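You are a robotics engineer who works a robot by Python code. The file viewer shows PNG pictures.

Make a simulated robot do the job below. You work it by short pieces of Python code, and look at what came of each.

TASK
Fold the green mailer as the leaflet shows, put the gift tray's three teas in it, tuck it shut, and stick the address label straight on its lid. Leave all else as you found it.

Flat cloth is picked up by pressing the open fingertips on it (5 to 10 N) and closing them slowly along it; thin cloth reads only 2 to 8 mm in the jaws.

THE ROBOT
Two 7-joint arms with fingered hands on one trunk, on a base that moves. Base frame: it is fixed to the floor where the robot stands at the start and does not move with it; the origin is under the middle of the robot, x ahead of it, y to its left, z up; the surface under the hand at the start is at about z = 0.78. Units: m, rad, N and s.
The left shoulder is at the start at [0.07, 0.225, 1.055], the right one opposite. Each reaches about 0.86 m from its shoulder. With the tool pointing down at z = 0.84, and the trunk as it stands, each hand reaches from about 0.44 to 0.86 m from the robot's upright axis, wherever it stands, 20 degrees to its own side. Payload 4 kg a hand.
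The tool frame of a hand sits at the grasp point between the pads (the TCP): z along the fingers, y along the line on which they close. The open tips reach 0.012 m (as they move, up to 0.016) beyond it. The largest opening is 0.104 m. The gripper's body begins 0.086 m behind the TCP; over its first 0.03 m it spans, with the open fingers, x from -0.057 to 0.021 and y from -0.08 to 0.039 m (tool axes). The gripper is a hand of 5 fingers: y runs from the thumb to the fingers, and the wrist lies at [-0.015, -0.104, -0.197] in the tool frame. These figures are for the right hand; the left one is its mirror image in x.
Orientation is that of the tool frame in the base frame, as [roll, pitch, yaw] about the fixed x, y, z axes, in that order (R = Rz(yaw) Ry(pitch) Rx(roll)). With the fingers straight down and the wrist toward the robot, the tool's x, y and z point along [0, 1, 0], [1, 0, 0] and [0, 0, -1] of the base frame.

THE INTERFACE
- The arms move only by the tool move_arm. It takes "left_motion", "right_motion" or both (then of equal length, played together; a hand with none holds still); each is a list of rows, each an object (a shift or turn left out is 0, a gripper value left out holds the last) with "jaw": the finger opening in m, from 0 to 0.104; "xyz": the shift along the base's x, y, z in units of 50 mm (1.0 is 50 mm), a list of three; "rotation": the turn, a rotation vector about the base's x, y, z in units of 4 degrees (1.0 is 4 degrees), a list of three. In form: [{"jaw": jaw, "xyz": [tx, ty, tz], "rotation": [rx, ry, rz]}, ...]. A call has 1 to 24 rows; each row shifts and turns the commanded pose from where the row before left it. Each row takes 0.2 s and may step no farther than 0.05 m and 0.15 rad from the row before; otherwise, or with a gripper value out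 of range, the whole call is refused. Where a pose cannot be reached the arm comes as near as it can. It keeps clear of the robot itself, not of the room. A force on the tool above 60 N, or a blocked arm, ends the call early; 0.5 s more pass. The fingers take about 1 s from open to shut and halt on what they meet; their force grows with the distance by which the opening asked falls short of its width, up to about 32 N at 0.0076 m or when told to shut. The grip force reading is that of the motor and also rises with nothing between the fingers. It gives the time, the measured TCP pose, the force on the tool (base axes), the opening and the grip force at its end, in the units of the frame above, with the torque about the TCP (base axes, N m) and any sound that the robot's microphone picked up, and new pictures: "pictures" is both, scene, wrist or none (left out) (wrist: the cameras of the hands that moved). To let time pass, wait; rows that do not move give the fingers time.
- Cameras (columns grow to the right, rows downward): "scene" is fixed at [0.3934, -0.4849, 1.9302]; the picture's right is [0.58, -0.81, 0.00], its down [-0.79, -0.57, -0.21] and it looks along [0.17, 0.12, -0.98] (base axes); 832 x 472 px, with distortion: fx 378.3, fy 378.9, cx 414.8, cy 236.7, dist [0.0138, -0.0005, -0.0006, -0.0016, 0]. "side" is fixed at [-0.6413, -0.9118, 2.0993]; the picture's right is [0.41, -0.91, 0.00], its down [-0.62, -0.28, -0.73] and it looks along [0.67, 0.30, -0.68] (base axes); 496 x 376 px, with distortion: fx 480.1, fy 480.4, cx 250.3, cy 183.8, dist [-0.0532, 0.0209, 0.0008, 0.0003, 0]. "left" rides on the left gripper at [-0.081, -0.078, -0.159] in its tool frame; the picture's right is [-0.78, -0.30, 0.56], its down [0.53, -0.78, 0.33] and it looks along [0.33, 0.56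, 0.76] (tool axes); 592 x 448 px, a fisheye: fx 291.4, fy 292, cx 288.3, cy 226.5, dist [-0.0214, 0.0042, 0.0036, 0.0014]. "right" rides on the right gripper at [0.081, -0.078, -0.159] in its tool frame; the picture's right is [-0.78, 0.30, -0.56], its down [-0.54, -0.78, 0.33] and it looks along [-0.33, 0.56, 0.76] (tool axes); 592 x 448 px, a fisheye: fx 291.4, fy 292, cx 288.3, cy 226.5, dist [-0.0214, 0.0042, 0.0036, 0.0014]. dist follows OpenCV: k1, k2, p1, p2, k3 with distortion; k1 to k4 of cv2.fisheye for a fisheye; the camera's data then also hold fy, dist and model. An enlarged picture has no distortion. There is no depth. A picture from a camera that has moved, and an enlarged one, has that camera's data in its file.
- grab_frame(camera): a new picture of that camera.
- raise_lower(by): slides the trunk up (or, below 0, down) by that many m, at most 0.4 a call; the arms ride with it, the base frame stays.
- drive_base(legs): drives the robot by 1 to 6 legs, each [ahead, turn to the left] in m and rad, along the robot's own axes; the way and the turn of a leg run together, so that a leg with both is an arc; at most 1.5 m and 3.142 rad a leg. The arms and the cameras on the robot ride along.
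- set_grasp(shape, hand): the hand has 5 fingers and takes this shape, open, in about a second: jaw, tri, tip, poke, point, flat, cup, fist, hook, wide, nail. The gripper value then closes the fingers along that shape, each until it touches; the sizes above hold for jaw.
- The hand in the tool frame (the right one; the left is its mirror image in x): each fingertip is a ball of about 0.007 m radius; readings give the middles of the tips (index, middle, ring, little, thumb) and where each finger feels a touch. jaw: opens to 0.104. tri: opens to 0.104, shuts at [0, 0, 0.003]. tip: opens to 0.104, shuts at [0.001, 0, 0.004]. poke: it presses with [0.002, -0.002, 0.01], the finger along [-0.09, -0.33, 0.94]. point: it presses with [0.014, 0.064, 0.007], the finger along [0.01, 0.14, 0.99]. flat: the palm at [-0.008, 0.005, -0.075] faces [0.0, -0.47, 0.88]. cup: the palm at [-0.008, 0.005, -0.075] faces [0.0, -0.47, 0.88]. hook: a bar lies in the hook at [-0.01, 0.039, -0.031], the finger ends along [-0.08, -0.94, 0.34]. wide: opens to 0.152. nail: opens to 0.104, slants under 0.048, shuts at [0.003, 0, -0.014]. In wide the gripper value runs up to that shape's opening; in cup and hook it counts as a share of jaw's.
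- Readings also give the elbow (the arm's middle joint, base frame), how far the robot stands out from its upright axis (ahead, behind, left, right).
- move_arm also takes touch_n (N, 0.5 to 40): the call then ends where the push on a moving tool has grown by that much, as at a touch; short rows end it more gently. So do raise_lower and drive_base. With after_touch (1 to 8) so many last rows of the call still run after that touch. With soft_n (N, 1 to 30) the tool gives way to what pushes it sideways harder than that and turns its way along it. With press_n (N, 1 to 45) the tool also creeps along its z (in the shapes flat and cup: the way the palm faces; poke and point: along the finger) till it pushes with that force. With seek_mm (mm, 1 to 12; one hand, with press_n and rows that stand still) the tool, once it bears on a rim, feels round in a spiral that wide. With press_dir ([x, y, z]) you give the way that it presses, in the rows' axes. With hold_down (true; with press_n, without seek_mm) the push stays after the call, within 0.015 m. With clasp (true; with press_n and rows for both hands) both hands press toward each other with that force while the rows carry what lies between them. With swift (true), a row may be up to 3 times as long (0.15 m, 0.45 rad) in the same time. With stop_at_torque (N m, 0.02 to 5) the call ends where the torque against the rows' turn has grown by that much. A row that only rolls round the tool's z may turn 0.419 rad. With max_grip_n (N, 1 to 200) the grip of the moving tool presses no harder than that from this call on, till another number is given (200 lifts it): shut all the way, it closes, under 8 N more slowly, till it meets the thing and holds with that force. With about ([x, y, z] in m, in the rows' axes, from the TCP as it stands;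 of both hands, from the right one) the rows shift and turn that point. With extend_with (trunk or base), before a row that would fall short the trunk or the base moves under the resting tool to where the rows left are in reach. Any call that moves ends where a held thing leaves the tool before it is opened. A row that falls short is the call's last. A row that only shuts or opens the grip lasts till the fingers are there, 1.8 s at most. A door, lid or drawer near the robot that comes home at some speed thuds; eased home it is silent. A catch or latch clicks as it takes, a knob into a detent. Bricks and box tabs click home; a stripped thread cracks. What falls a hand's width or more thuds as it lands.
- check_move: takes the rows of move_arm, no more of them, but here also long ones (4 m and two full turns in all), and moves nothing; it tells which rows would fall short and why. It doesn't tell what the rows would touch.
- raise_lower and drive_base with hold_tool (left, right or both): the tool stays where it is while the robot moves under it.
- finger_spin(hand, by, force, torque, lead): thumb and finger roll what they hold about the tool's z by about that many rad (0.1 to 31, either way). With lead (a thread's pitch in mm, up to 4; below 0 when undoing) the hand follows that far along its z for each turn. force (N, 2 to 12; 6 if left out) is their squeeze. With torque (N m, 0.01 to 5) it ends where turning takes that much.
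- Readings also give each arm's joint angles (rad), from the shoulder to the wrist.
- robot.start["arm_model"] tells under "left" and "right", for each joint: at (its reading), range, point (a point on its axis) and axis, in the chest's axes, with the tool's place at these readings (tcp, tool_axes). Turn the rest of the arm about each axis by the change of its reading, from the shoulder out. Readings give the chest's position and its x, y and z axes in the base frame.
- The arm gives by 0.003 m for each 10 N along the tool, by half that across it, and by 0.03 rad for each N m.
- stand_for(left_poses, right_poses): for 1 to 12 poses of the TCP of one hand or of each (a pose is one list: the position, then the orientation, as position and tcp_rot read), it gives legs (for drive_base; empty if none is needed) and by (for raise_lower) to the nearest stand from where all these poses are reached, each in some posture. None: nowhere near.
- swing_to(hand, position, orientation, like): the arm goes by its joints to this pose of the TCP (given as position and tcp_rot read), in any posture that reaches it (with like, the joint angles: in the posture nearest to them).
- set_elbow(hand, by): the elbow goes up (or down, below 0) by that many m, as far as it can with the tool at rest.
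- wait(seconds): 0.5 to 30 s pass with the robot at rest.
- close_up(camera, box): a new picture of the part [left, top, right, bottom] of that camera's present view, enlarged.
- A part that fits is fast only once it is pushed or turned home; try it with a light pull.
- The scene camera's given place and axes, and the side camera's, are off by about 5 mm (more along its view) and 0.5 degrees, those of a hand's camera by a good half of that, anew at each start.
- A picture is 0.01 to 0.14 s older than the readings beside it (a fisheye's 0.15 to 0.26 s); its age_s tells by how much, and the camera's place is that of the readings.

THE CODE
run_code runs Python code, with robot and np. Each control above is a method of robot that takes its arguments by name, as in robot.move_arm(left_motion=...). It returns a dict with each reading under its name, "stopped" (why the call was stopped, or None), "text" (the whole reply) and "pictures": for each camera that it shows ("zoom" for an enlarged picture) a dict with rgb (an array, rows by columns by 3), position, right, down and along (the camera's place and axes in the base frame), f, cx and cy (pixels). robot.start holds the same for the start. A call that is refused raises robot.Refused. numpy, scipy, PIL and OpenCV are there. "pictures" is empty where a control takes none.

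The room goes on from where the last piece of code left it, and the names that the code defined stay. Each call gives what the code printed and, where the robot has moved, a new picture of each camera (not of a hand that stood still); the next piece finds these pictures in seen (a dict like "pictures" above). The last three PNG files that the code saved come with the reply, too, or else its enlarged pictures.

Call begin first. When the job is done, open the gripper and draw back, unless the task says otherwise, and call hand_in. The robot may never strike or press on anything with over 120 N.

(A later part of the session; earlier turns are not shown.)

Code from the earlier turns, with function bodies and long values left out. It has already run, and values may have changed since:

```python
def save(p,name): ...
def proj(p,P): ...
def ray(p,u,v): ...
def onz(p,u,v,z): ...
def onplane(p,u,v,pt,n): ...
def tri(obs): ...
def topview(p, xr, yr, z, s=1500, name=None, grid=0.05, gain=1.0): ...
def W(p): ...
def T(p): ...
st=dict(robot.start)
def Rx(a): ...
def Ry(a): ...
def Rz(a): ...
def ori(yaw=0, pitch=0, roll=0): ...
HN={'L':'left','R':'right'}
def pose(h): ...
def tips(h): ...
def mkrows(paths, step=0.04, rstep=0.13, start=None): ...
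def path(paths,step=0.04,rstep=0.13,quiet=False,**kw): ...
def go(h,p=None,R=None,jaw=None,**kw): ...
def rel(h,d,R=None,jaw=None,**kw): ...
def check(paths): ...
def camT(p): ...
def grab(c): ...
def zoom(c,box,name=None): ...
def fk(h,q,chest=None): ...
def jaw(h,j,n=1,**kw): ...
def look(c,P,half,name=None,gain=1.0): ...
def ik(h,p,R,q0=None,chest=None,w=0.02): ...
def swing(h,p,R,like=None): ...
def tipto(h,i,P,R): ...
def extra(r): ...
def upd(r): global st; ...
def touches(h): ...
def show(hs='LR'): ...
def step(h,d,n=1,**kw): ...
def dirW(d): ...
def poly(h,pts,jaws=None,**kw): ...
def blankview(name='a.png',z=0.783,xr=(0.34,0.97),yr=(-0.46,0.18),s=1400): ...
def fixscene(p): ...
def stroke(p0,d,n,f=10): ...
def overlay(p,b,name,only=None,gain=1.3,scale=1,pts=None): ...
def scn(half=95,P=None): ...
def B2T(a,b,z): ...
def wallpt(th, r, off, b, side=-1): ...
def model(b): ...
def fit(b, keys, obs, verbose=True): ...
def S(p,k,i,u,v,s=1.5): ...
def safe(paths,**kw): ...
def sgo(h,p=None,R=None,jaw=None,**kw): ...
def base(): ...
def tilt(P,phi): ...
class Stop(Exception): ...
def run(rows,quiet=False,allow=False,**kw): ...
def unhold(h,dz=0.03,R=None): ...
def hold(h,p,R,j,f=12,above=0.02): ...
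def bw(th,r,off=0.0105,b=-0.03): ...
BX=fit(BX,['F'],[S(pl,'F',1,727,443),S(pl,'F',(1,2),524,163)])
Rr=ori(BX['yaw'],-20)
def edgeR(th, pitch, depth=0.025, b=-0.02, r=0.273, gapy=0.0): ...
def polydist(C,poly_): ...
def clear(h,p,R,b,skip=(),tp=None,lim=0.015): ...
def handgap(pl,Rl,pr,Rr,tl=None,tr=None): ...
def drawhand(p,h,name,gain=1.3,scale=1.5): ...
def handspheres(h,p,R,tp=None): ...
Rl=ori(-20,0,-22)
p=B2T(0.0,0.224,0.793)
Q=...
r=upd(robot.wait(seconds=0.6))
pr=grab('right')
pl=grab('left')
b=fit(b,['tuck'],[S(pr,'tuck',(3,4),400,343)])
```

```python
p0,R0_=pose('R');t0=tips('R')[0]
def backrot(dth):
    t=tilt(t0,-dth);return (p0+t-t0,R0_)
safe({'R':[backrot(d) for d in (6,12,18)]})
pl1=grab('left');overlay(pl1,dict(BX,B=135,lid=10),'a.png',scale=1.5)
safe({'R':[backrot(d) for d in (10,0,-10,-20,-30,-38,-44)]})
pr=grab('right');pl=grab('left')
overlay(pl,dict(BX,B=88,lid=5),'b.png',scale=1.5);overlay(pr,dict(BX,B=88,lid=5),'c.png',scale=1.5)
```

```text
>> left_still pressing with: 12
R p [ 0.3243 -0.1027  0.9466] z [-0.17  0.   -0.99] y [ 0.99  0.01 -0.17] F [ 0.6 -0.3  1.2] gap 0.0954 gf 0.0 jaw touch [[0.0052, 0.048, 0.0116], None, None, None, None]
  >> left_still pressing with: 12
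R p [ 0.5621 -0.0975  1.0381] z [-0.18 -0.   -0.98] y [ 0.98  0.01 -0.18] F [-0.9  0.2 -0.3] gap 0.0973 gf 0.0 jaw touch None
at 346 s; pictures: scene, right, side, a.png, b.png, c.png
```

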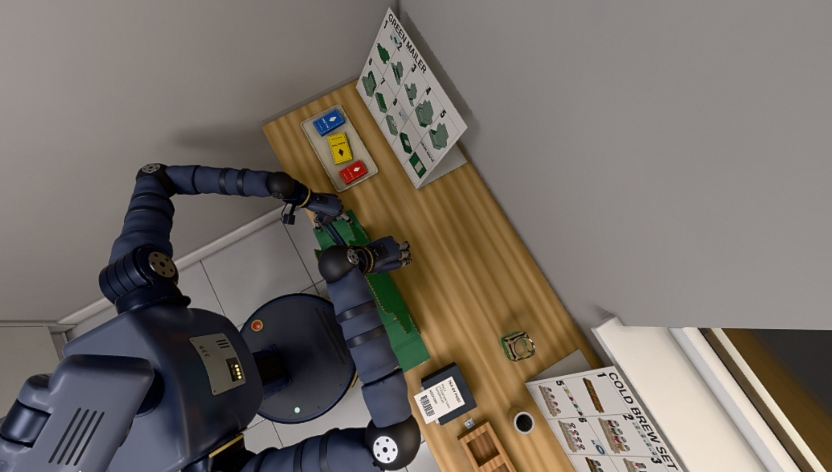

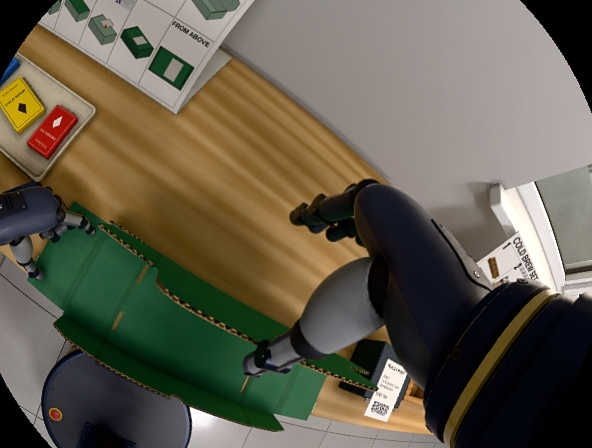

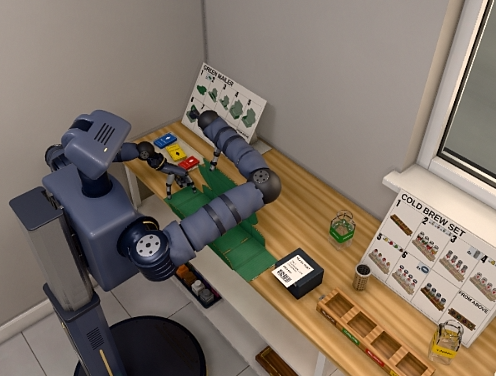

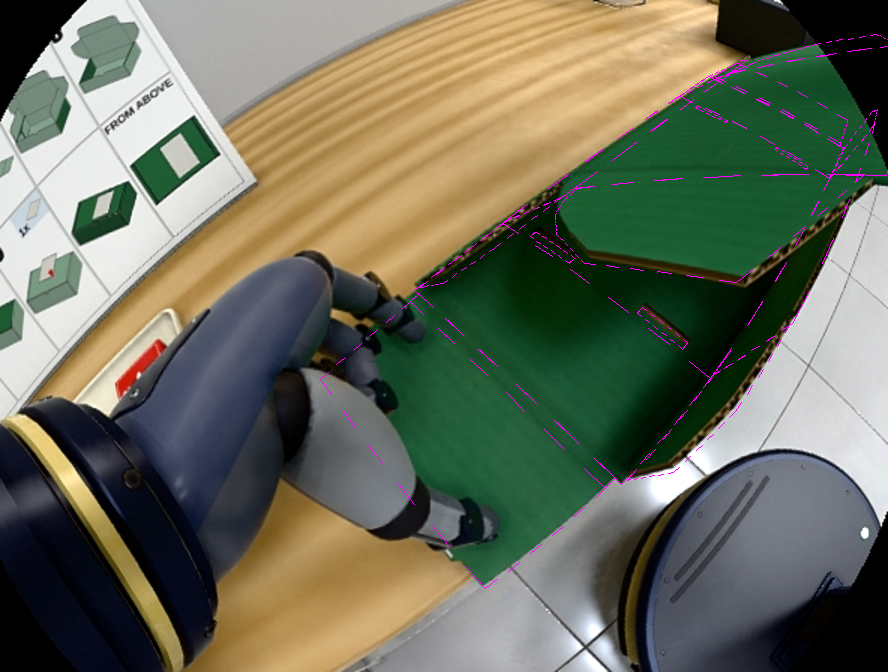

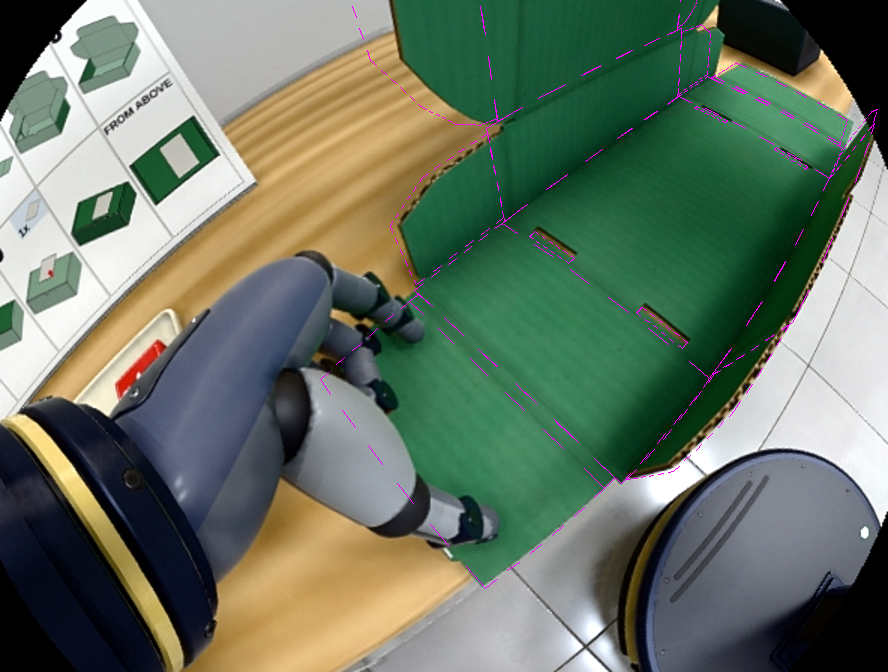

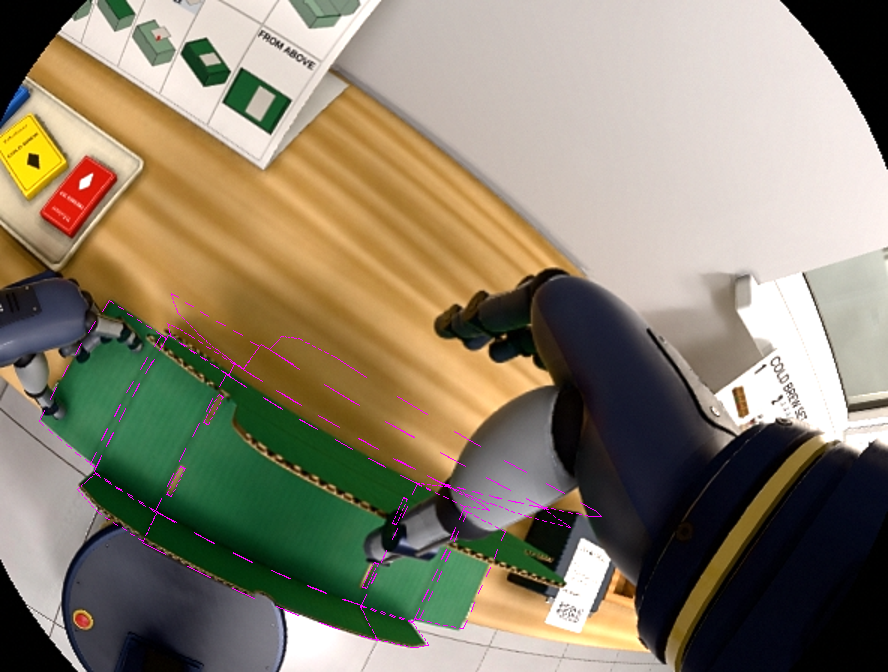

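```python
safe({'R':[(pose('R')[0]+[0.01,0,0.05],None),([0.55,-0.36,1.09],ori(30,0)),([0.50,-0.40,0.95],ori(60,10))]})
pr=grab('right');pl=grab('left');s2=scn(120,[0.5,-0.12,0.85])
BX.update(B=91,lid=10,tuck=3)
overlay(pl,BX,'a.png',scale=1.5);overlay(pr,BX,'b.png',scale=1.5);overlay(s2,BX,'c.png')
```

```text
>> left_still pressing with: 12
R p [ 0.502  -0.4006  0.9491] z [ 0.09  0.15 -0.98] y [0.5  0.85 0.17] F [-0.2  0.5  0.5] gap 0.0973 gf 0.0 jaw touch None
at 352 s; pictures: scene, right, left, side, a.png, b.png, c.png
```

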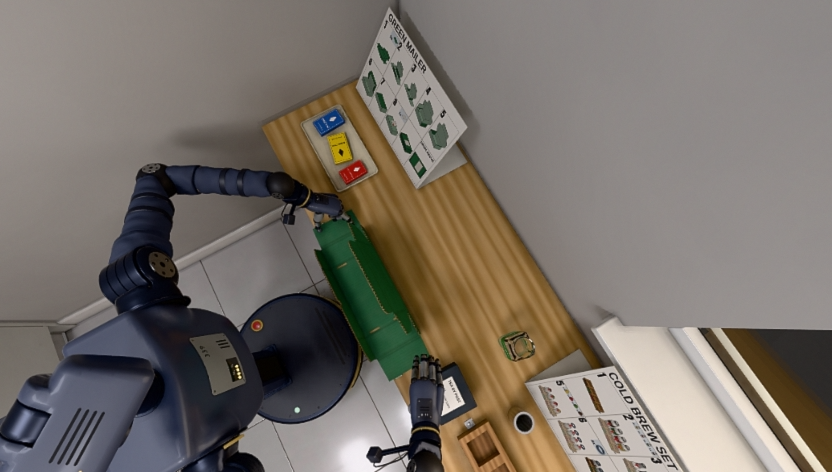

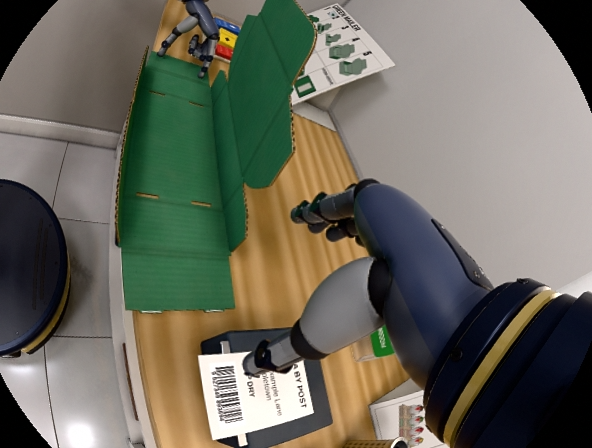

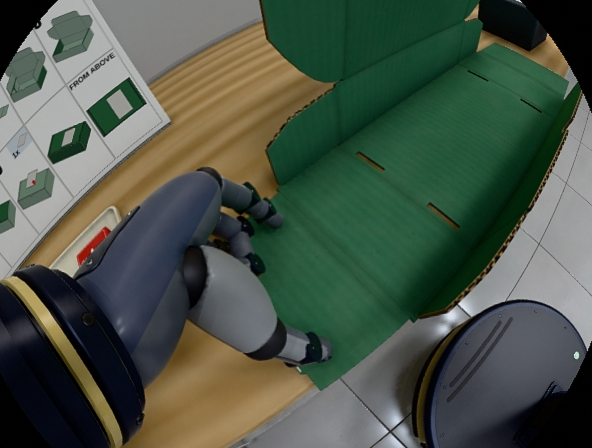

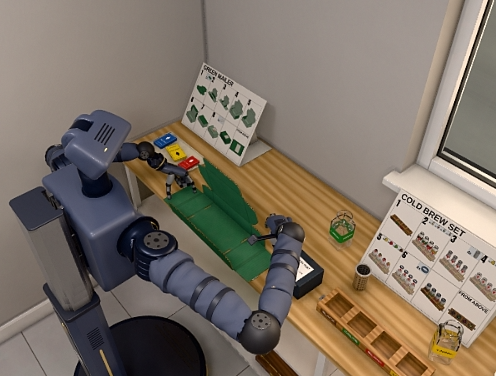

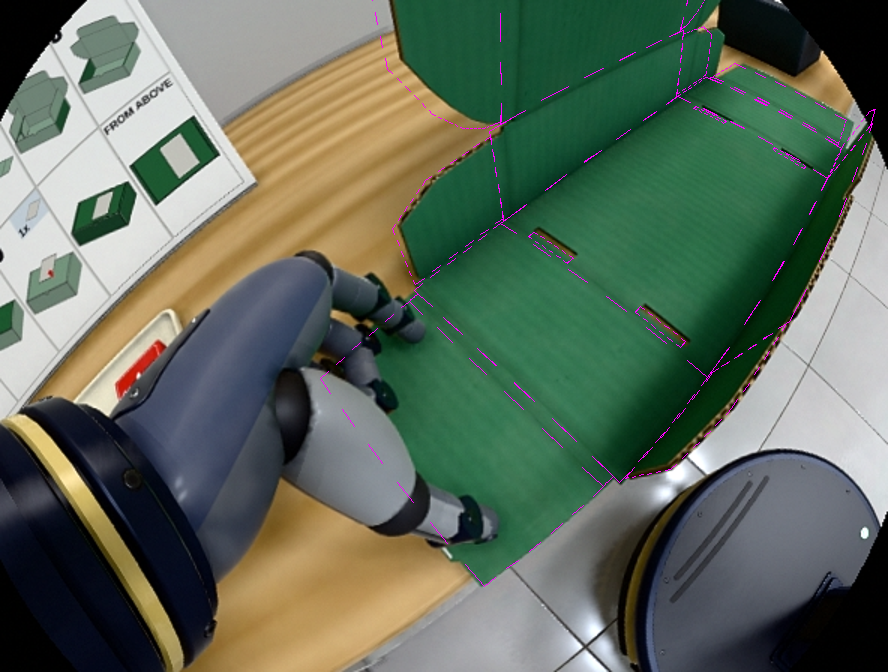

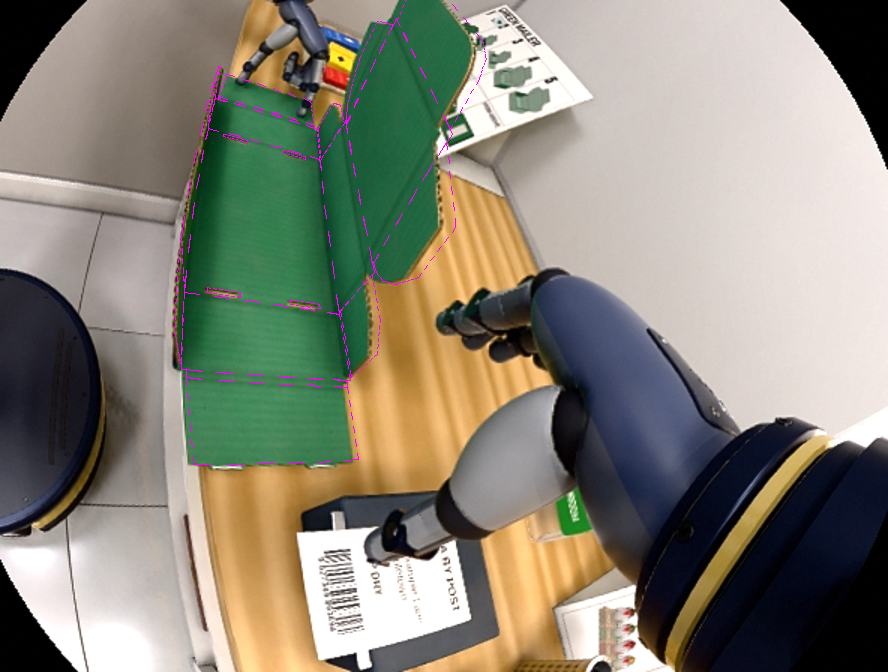

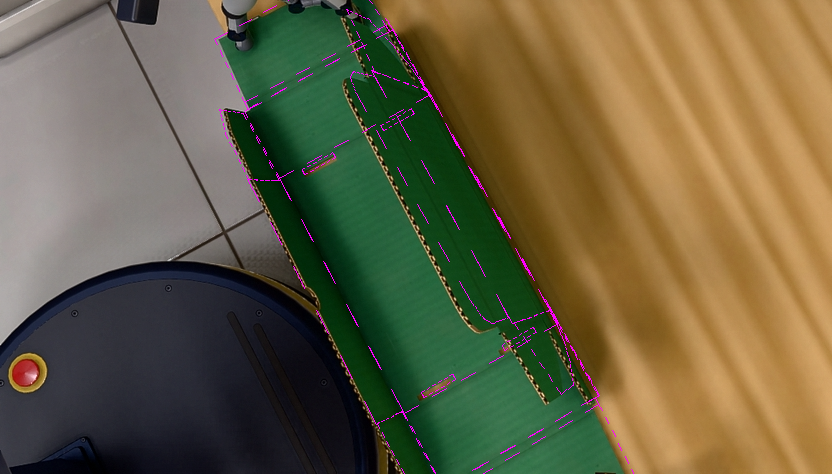

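```python
BX=fit(BX,['u','v','yaw'],[S(pl,'slFL','c',665,323),S(pl,'slBL','c',556,241),S(pl,'slFR','c',797,158),S(pl,'slBR','c',718,113),S(pr,'slFR','c',222,293),S(pr,'slBR','c',303,304),(s2,'slFL','c',320,166),(s2,'slFR','c',437,389)])
BX=fit(BX,['B','lid','tuck'],[S(pl,'B',1,503,126),S(pl,'fL',4,403,58),S(pr,'fR',4,440,228),S(pr,'fR',5,440,172),(s2,'tuck',(3,4),402,208),(s2,'fR',5,547,402),S(pr,'eBR',2,372,352)])
def thumbR(th,r=0.252,b=0.02,pitch=-5):
    R=ori(BX['yaw'],pitch);return (tipto('R',4,bw(th,r,-0.0075,b),R),R)
safe({'R':[([0.52,-0.36,1.09],ori(30,0)),thumbR(112,0.31),thumbR(110)]})
safe({'R':[thumbR(t) for t in (102,94,86,78,72)]})
r=upd(robot.wait(seconds=0.6));print(np.round(T(r['right_mean force']),2),touches('R'))
pl1=grab('left');overlay(pl1,dict(BX,B=72,lid=0),'a.png',scale=1.5)
safe({'R':[thumbR(t) for t in (80,90,100,106)]})
pl=grab('left');overlay(pl,BX,'b.png',scale=1.5)
```

```text
{'u': 0.4911, 'v': -0.1261, 'yaw': -0.5} res [ 0.6  0.8 -0.5 -0.2  1.2 -1.   1.7  1.2 -1.8  1.6  1.8 -2.3 -1.5 -1.
 -1.1 -0.5 -2.5 -2.1 -0.1 -0.3  0.  -1.5 -1.1  0.2]
{'B': 94.3, 'lid': 7.9, 'tuck': 3.2} res [ -0.    1.6  -1.7  -0.7   1.2  -3.3  -7.2 -21.1 -34.8  12.5 -22.2 -20.9
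  -0.    0.4  -4.3   0.1  -0.9  -4.5  -3.2]
  >> left_still pressing with: 12
R p [ 0.5321 -0.1061  1.0148] z [-0.08  0.   -1.  ] y [ 1.   -0.   -0.08] F [-0.6 -0.7  0.6] gap 0.0973 gf 0.1 jaw touch None
  >> left_still pressing with: 12
R p [ 0.694  -0.107   1.0219] z [-0.09  0.   -1.  ] y [ 1.   -0.01 -0.09] F [-0.3 -0.5  0.6] gap 0.0973 gf 0.1 jaw touch None
[-0.45  0.01  0.23] None
  >> left_still pressing with: 12
R p [ 0.5529 -0.1056  1.0196] z [-0.08 -0.   -1.  ] y [ 1.   -0.01 -0.08] F [ 0.7 -0.1 -0.1] gap 0.0973 gf 0.1 jaw touch None
at 363 s; pictures: scene, right, side, a.png, b.png
```

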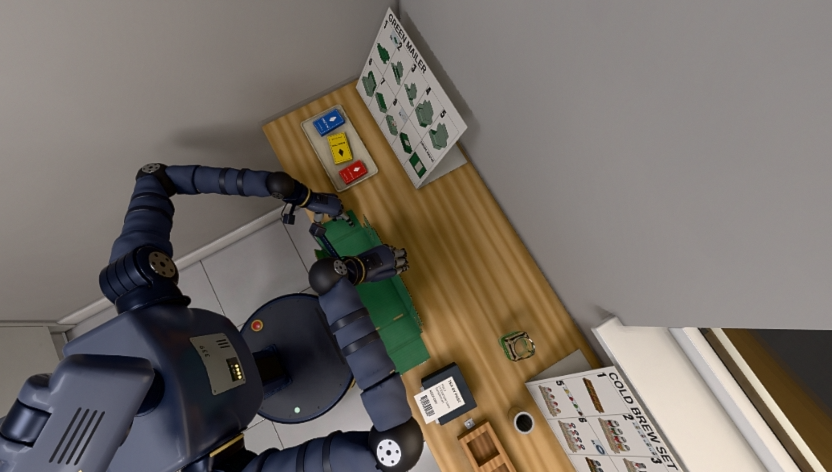

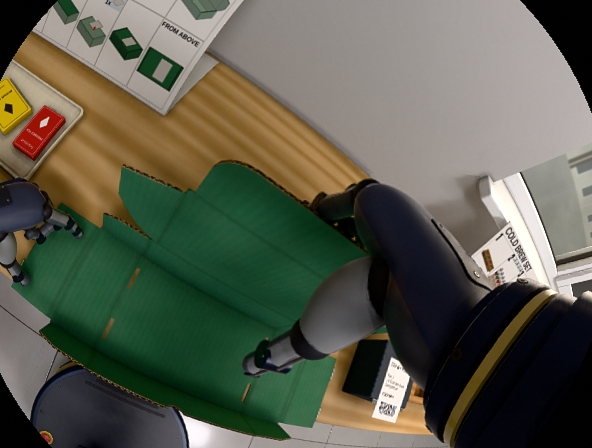

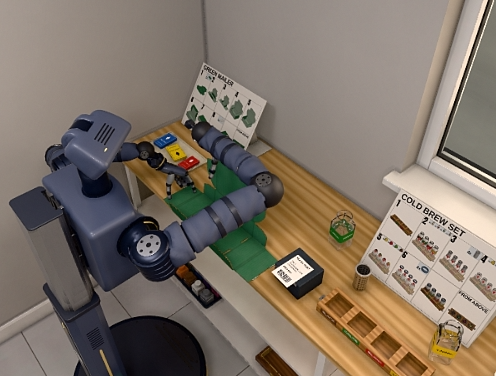

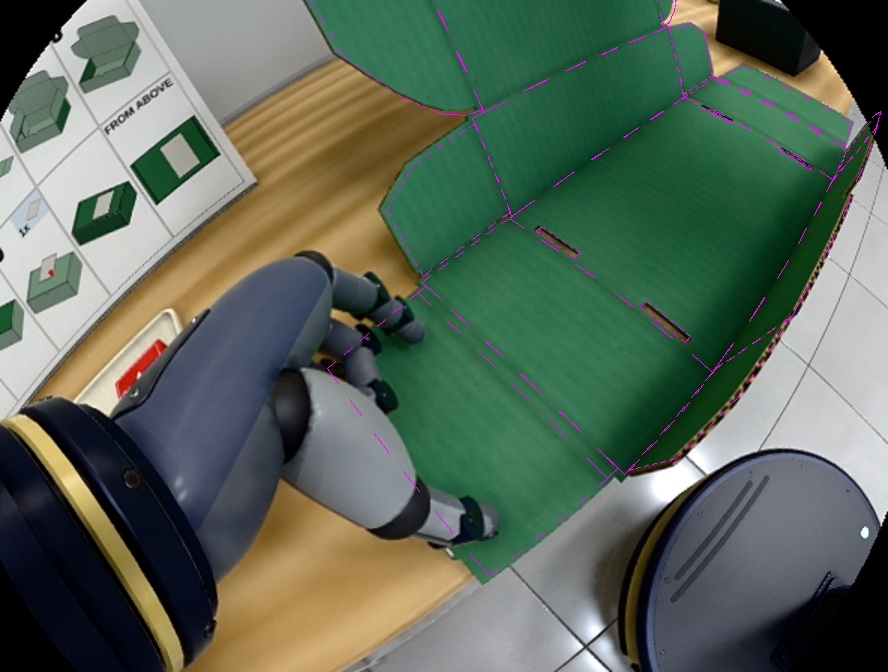

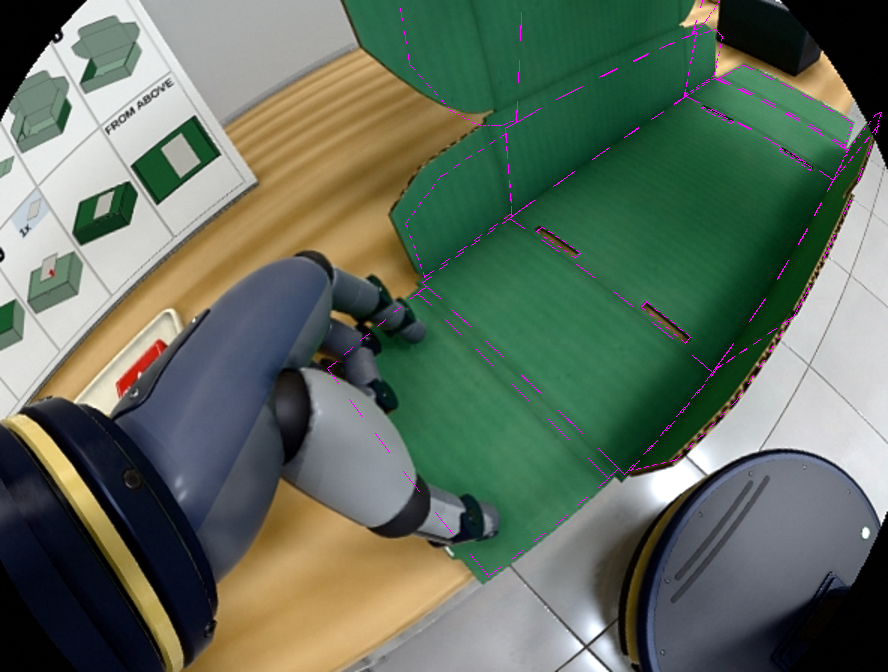

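```python
BX.update(B=82,lid=4,tuck=1)
safe({'R':[(pose('R')[0]+[0,0,0.075],None),([0.45,-0.24,1.09],ori(0,0)),([0.40,-0.26,0.95],ori(0,10))]})
upd(robot.set_grasp(shape='nail',hand='right'));jaw('R',0.045,quiet=True)
unhold('L',0.11)
Rl=ori(-90,0,3);p=B2T(0.002,0.045,0.793)
print(clear('L',p,Rl,dict(BX,F=135),skip=('base','sL')))
safe({'L':[(B2T(-0.01,0.20,0.90),ori(-60,0,0),0.095),(p+[0,0,0.10],Rl,0.095)]})
hold('L',p,Rl,0.095,f=15)
pl=grab('left');overlay(pl,BX,'a.png',scale=1.5)
Rr=ori(BX['yaw'],15)
Q=[(tipto('R',4,wallpt(th,0.054,0.0105,-0.065),Rr),Rr) for th in [68,80,92,104,114,124,132,138]]
print([handgap(*pose('L'),*q) for q in Q],clear('R',*Q[-1],dict(BX,F=135)))
check({'R':[(Q[0][0]+[-0.005,0,0.05],Rr)]+Q})
```

```text
Traceback (most recent call last):
  File "code59", line 3, in <module>
    safe({'R':[(pose('R')[0]+[0,0,0.075],None),([0.45,-0.24,1.09],ori(0,0)),([0.40,-0.26,0.95],ori(0,10))]})
    ~~~~^^^^^^^^^^^^^^^^^^^^^^^^^^^^^^^^^^^^^^^^^^^^^^^^^^^^^^^^^^^^^^^^^^^^^^^^^^^^^^^^^^^^^^^^^^^^^^^^^^^^
  File "code41", line 6, in safe
    raise RuntimeError('reach: '+r['text'].split('\n')[0])
RuntimeError: reach: right hand would fall short: row 3 (row 3: joint 4 at its end (1 is at the shoulder); short by 0.103 m and 0.122 rad; the last pose is in reach with the trunk moved by 0.15 m; with extend_with the robot looks for a place from which the rows are in reach)
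at 365 s; pictures: scene, side
```

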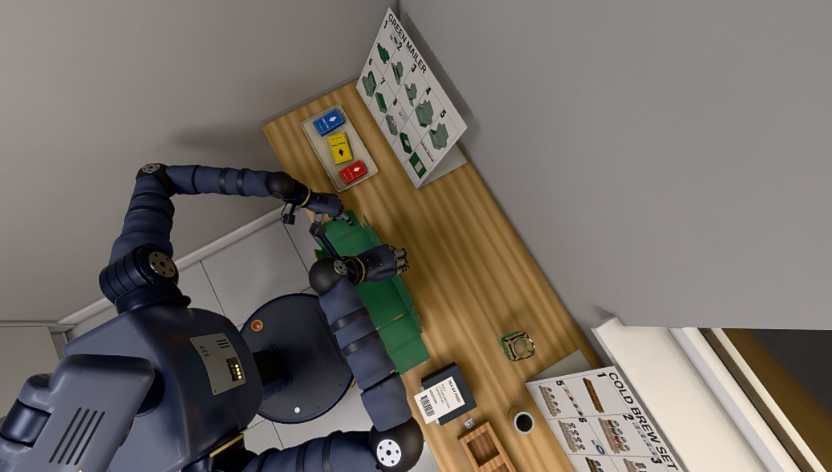

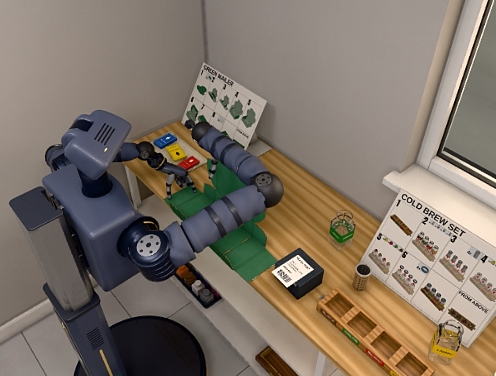

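```python
safe({'R':[(pose('R')[0]+[0,0,0.075],None),([0.52,-0.26,1.09],ori(0,0))]})
unhold('L',0.11)
r=upd(robot.drive_base(legs=[[-0.09,0]]));extra(r);base()
sgo('R',[0.44,-0.26,0.95],ori(0,10))
upd(robot.set_grasp(shape='nail',hand='right'));jaw('R',0.045,quiet=True)
Rl=ori(-90,0,3);p=B2T(0.002,0.045,0.793)
print(clear('L',p,Rl,dict(BX,F=135),skip=('base','sL')))
safe({'L':[(B2T(-0.03,0.20,0.91),ori(-60,0,0),0.095),(p+[0,0,0.11],Rl,0.095)]})
hold('L',p,Rl,0.095,f=15)
pl=grab('left');overlay(pl,BX,'a.png',scale=1.5)
Rr=ori(BX['yaw'],15)
Q=[(tipto('R',4,wallpt(th,0.054,0.0105,-0.065),Rr),Rr) for th in [68,80,92,104,114,124,132,138]]
print([handgap(*pose('L'),*q) for q in Q],clear('R',*Q[-1],dict(BX,F=135)))
check({'R':[(Q[0][0]+[-0.005,0,0.05],Rr)]+Q})
```

```text
>> left_still pressing with: 12
R p [ 0.5188 -0.262   1.0894] z [-0. -0. -1.] y [ 1.  0. -0.] F [ 0.1  0.4 -0.2] gap 0.0973 gf 0.1 jaw touch None
robot [-0.035 -0.142] 1.1 chest z 1.1503
R p [ 0.4367 -0.2591  0.9522] z [ 0.18 -0.   -0.98] y [0.98 0.   0.18] F [0.5 0.3 0.6] gap 0.0973 gf 0.0 jaw touch None
[]
L p [ 0.4898 -0.0803  0.9018] z [ 0.05 -0.   -1.  ] y [ 0.01 -1.    0.  ] F [-0.3  0.3  0.2] gap 0.0952 gf 0.1 tip touch None
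  >> stopped in row 7 (left hand): the force on the tool changed by as much as was asked; the commanded pose now lies on the row's line, as far along as the tool got
  >> left_still pressing with: 15
L p [ 0.497  -0.0833  0.7921] z [ 0.05 -0.   -1.  ] y [-0.01 -1.    0.  ] F [-1.1  1.2 14.6] gap 0.0959 gf 0.0 tip touch [[0.0003, 0.0533, 0.0091], None, None, None, [-0.0004, -0.0559, 0.0081]]
[('f0', 'f0', 51), ('f0', 'f0', 49), ('f0', 'tip0', 48), ('f0', 'tip0', 46), ('f0', 'tip0', 45), ('f0', 'tip0', 45), ('f0', 'tip0', 46), ('f0', 'tip0', 47)] [('F', 'tip4', 1)]
CHECK every row is in reach
right fingertips at the last pose, as now bent (base frame): [[0.381, -0.388, 0.842], [0.339, -0.38, 0.865], [0.328, -0.392, 0.872], [0.32, -0.402, 0.879], [0.328, -0.363, 0.827]]
at 386 s; pictures: scene, right, left, side, a.png
```

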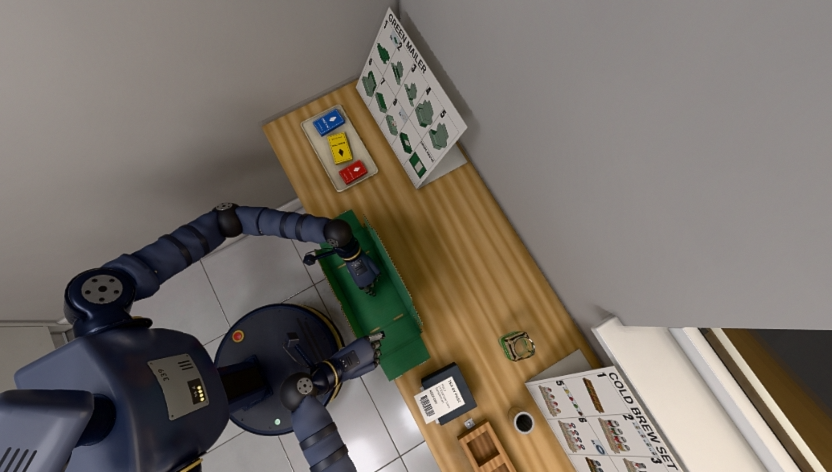

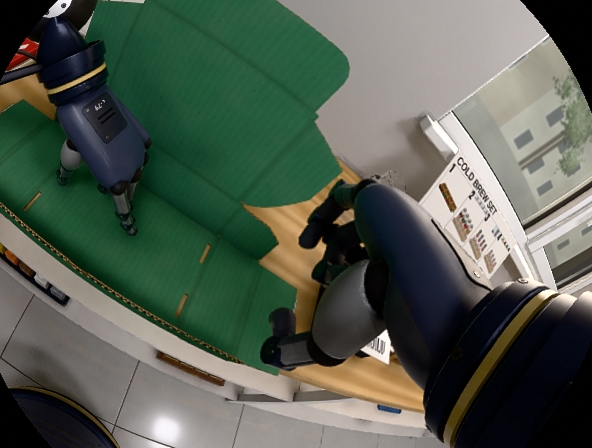

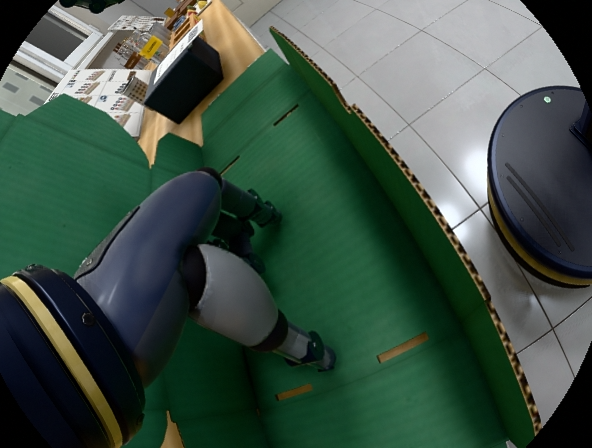

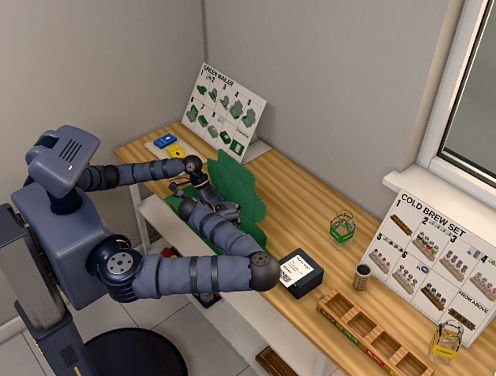

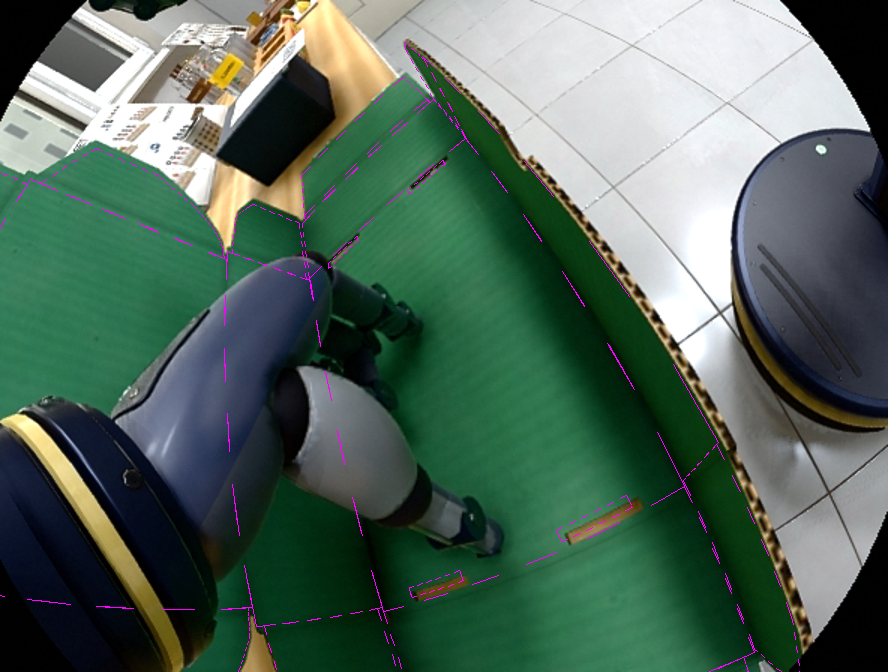

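```python
Q=[(tipto('R',4,wallpt(th,0.054,0.0105,-0.065),Rr),Rr) for th in [66,80,92,104,114,124,131,137]]
safe({'R':[(Q[0][0]+[-0.005,0,0.05],Rr),Q[0]]})
safe({'R':Q[1:]})
pl1=grab('left');overlay(pl1,dict(BX,F=134),'a.png',scale=1.5,only=['F','base','eFL','slFL','slBL'])
safe({'R':Q[-2::-1]})
pl=grab('left');overlay(pl,dict(BX,F=90),'b.png',scale=1.5,only=['F','base','eFL','slFL','slBL'])
s2=scn(110,[0.47,-0.13,0.8]);overlay(s2,dict(BX,F=90),'c.png')
```

```text
>> left_still pressing with: 15
R p [ 0.4202 -0.1905  0.8232] z [ 0.26  0.   -0.97] y [ 0.97 -0.01  0.26] F [0.7 0.2 0.5] gap 0.0456 gf 0.0 nail touch None
  >> left_still pressing with: 15
R p [ 0.4789 -0.193   0.8213] z [ 0.26  0.   -0.97] y [ 0.97 -0.01  0.26] F [-5.5  1.4  1.6] gap 0.0454 gf 0.1 nail touch [None, None, None, None, [-0.0025, -0.025, -0.0075]]
  >> left_still pressing with: 15
R p [ 0.4169 -0.1931  0.8187] z [ 0.26 -0.   -0.97] y [ 0.97 -0.01  0.26] F [ 0.2 -0.2  0.7] gap 0.0453 gf 0.1 nail touch [None, [-0.0096, -0.0055, -0.0311], None, None, None]
at 392 s; pictures: scene, right, side, a.png, b.png, c.png
```

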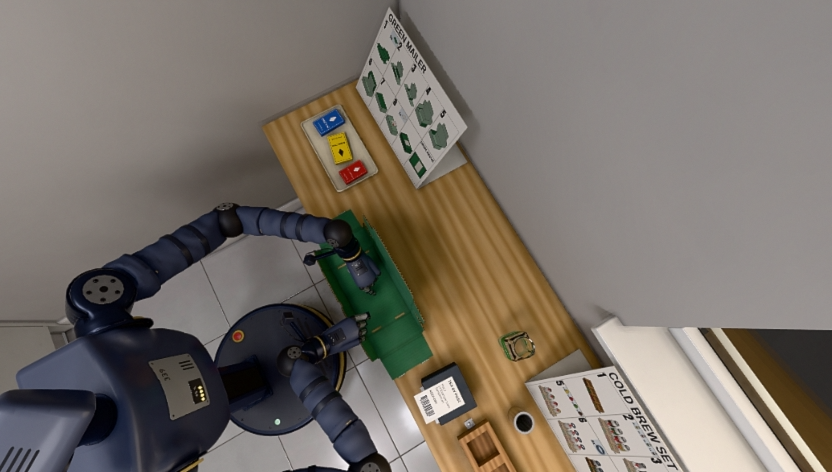

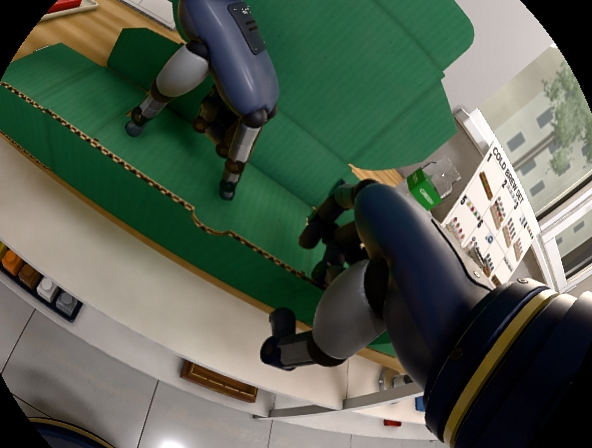

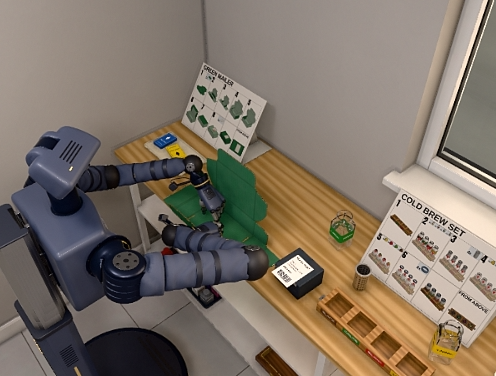

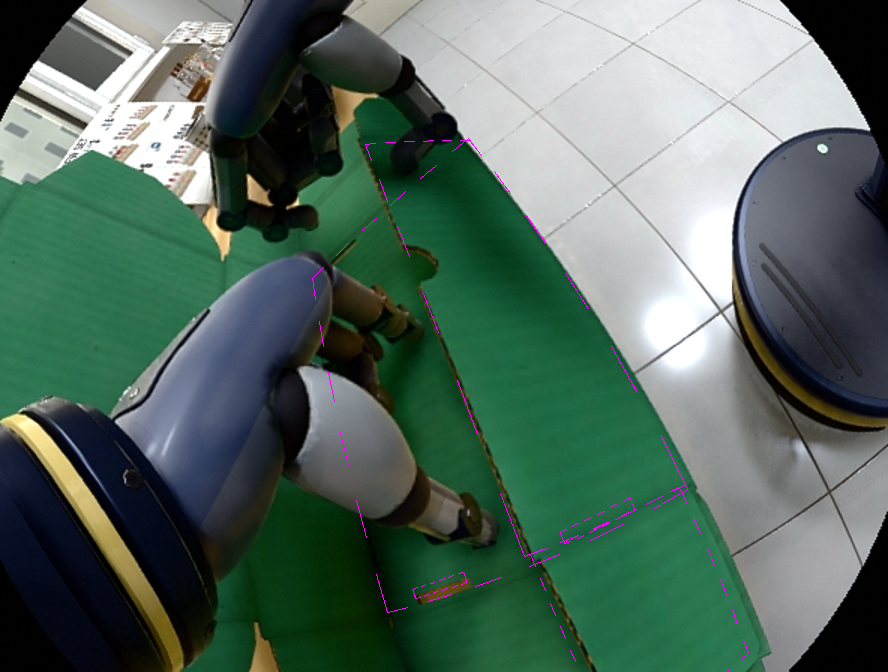

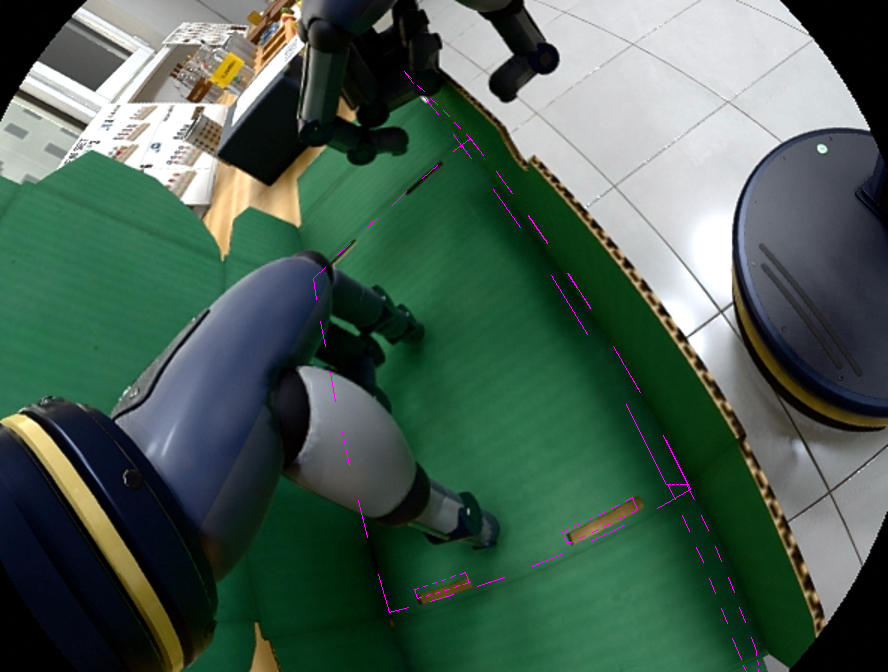

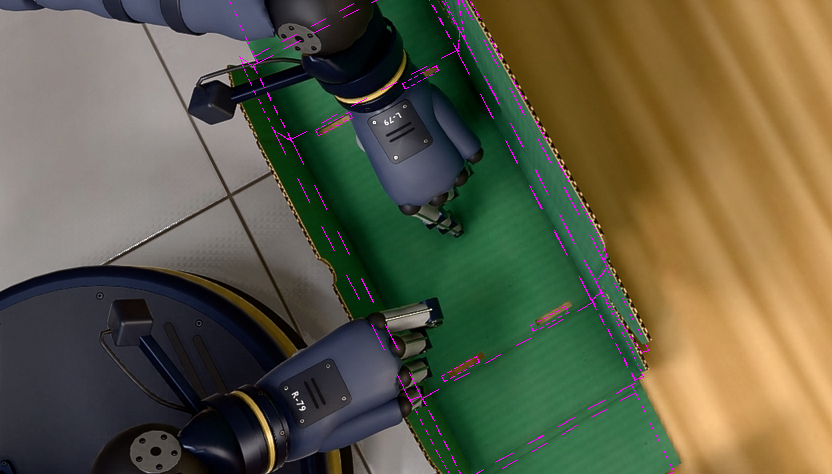

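```python
Rr=ori(BX['yaw'],24)
def fw(th,r=0.057): return (tipto('R',4,wallpt(th,r,0.0105,-0.065),Rr),Rr)
safe({'R':[fw(t) for t in (72,85,100,112,124,132)]})
safe({'R':[fw(t) for t in (120,105,92,84)]})
pl=grab('left');overlay(pl,dict(BX,F=90),'b.png',scale=1.5,only=['F','base','eFL','slFL','slBL'])
safe({'R':[(pose('R')[0]+[-0.003,0,0.04],None),([0.45,-0.30,0.93],ori(20,10))]})
pl=grab('left');pr=grab('right')
overlay(pr,dict(BX,F=90),'a.png',scale=1.5)
s2=scn(110,[0.47,-0.13,0.8]);overlay(s2,dict(BX,F=90),'c.png')
```

```text
>> left_still pressing with: 15
R p [ 0.4801 -0.1899  0.8311] z [ 0.41 -0.01 -0.91] y [ 0.91 -0.02  0.41] F [-4.2  1.   1.4] gap 0.0456 gf 0.2 nail touch [None, None, None, None, [-0.0021, -0.026, -0.0049]]
  >> left_still pressing with: 15
R p [ 0.4341 -0.1928  0.8365] z [ 0.41 -0.   -0.91] y [ 0.91 -0.01  0.41] F [-0.4  0.6  1.5] gap 0.0445 gf 0.0 nail touch None
  >> left_still pressing with: 15
R p [ 0.4508 -0.2994  0.9311] z [ 0.16  0.06 -0.98] y [0.92 0.34 0.17] F [ 1.1  0.3 -0.1] gap 0.0445 gf 0.0 nail touch None
at 397 s; pictures: scene, right, side, b.png, a.png, c.png
```

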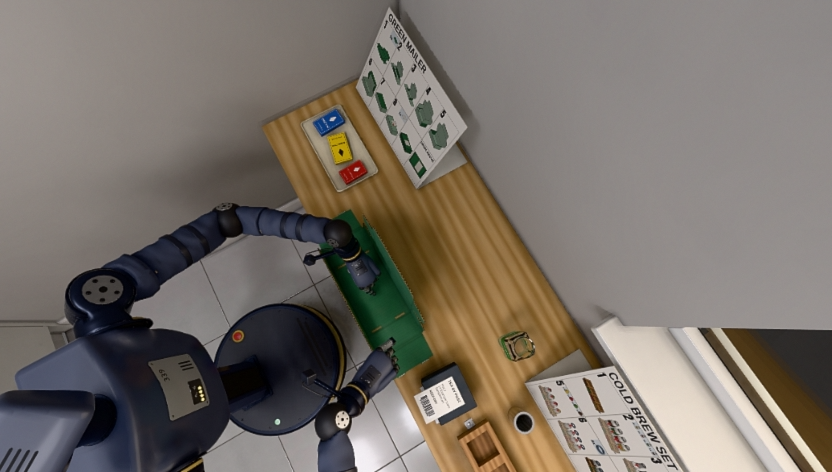

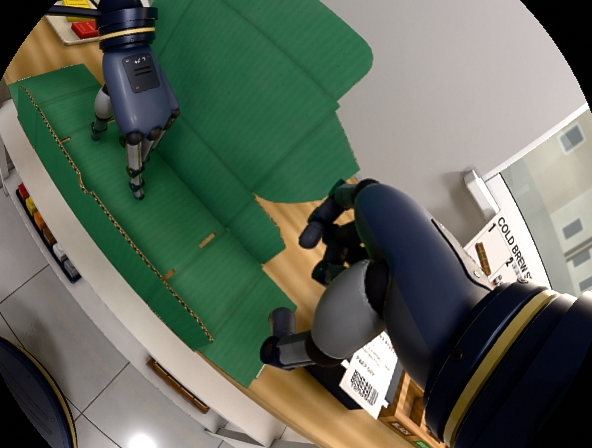

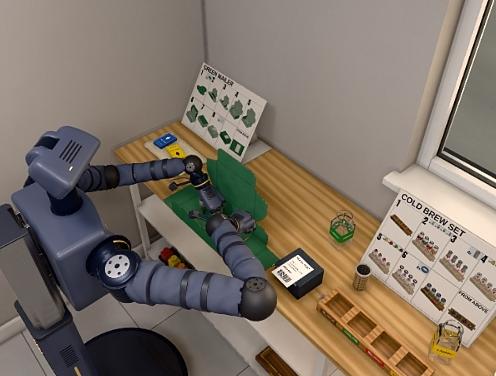

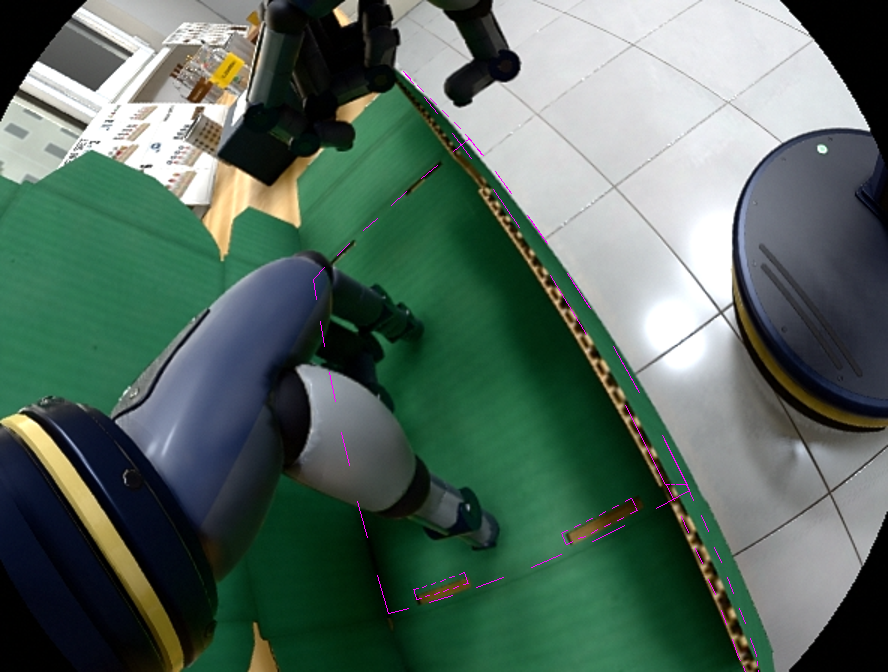

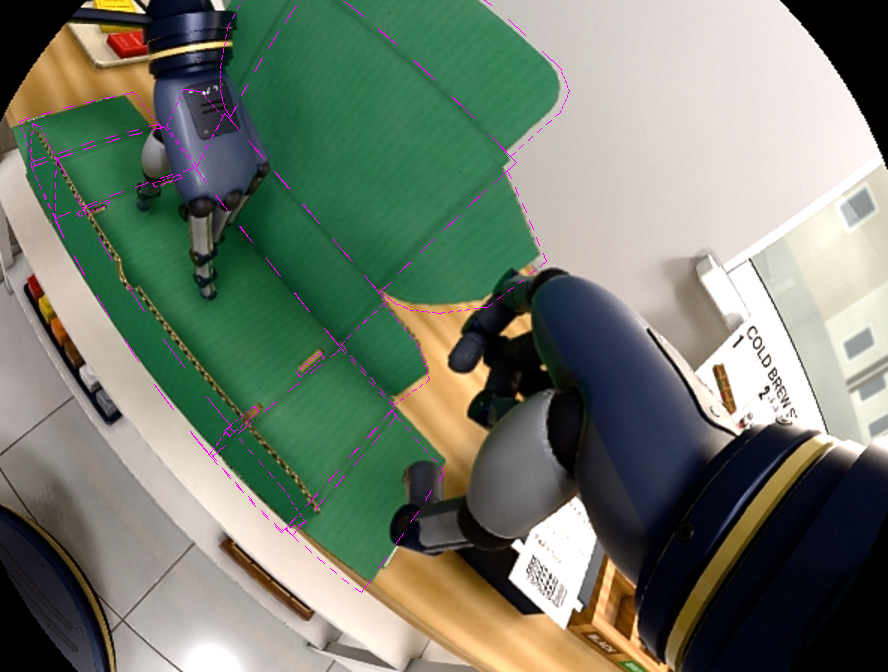

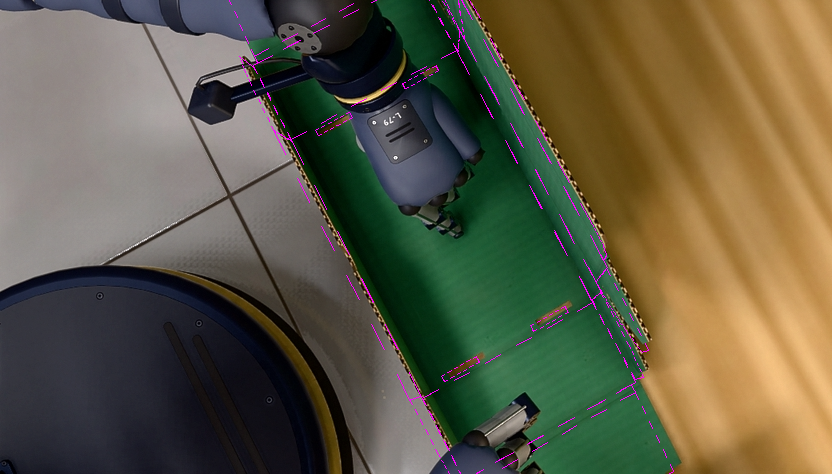

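```python
BX=fit(BX,['u','v','yaw'],[S(pl,'slFL','c',604,522),S(pl,'slBL','c',444,591),S(pl,'slFR','c',424,178),S(pr,'slBR','c',311,361),(s2,'slFL','c',335,123),(s2,'slFR','c',466,365),(s2,'slBR','c',554,312)])
BX=fit(dict(BX,F=90),['F'],[S(pl,'F',(1,2),560,318),S(pr,'F',(1,2),180,350),(s2,'F',(1,2),352,262)])
r=upd(robot.set_grasp(shape='point',hand='right'));print(st['right_fingertips'],st['right_finger_gap'])
drawhand(look('side',pose('R')[0]+[0,0,0.06],45),'R','a.png')
drawhand(grab('right'),'R','b.png')
drawhand(look('scene',pose('R')[0]+[0,0,0.06],70),'R','c.png',scale=1)
```

```text
{'u': 0.4923, 'v': -0.125, 'yaw': 0.9} res [ 1.4 -0.3  0.4  0.8  0.1  0.6  2.4  2.  -2.1  0.8  0.1  0.6 -2.5 -0.3
  0.3 -1.2 -0.6  0.2 -1.7 -0.9  0.1]
{'F': 93.4} res [-0.7 -2.1  2.6]
[[0.0145, 0.0669, -0.0016], [-0.0099, -0.0075, -0.0547], [-0.0243, -0.0111, -0.0572], [-0.038, -0.0111, -0.0606], [0.0186, 0.0326, -0.0267]] 0.0
at 399 s; pictures: scene, right, side, a.png, b.png, c.png
```

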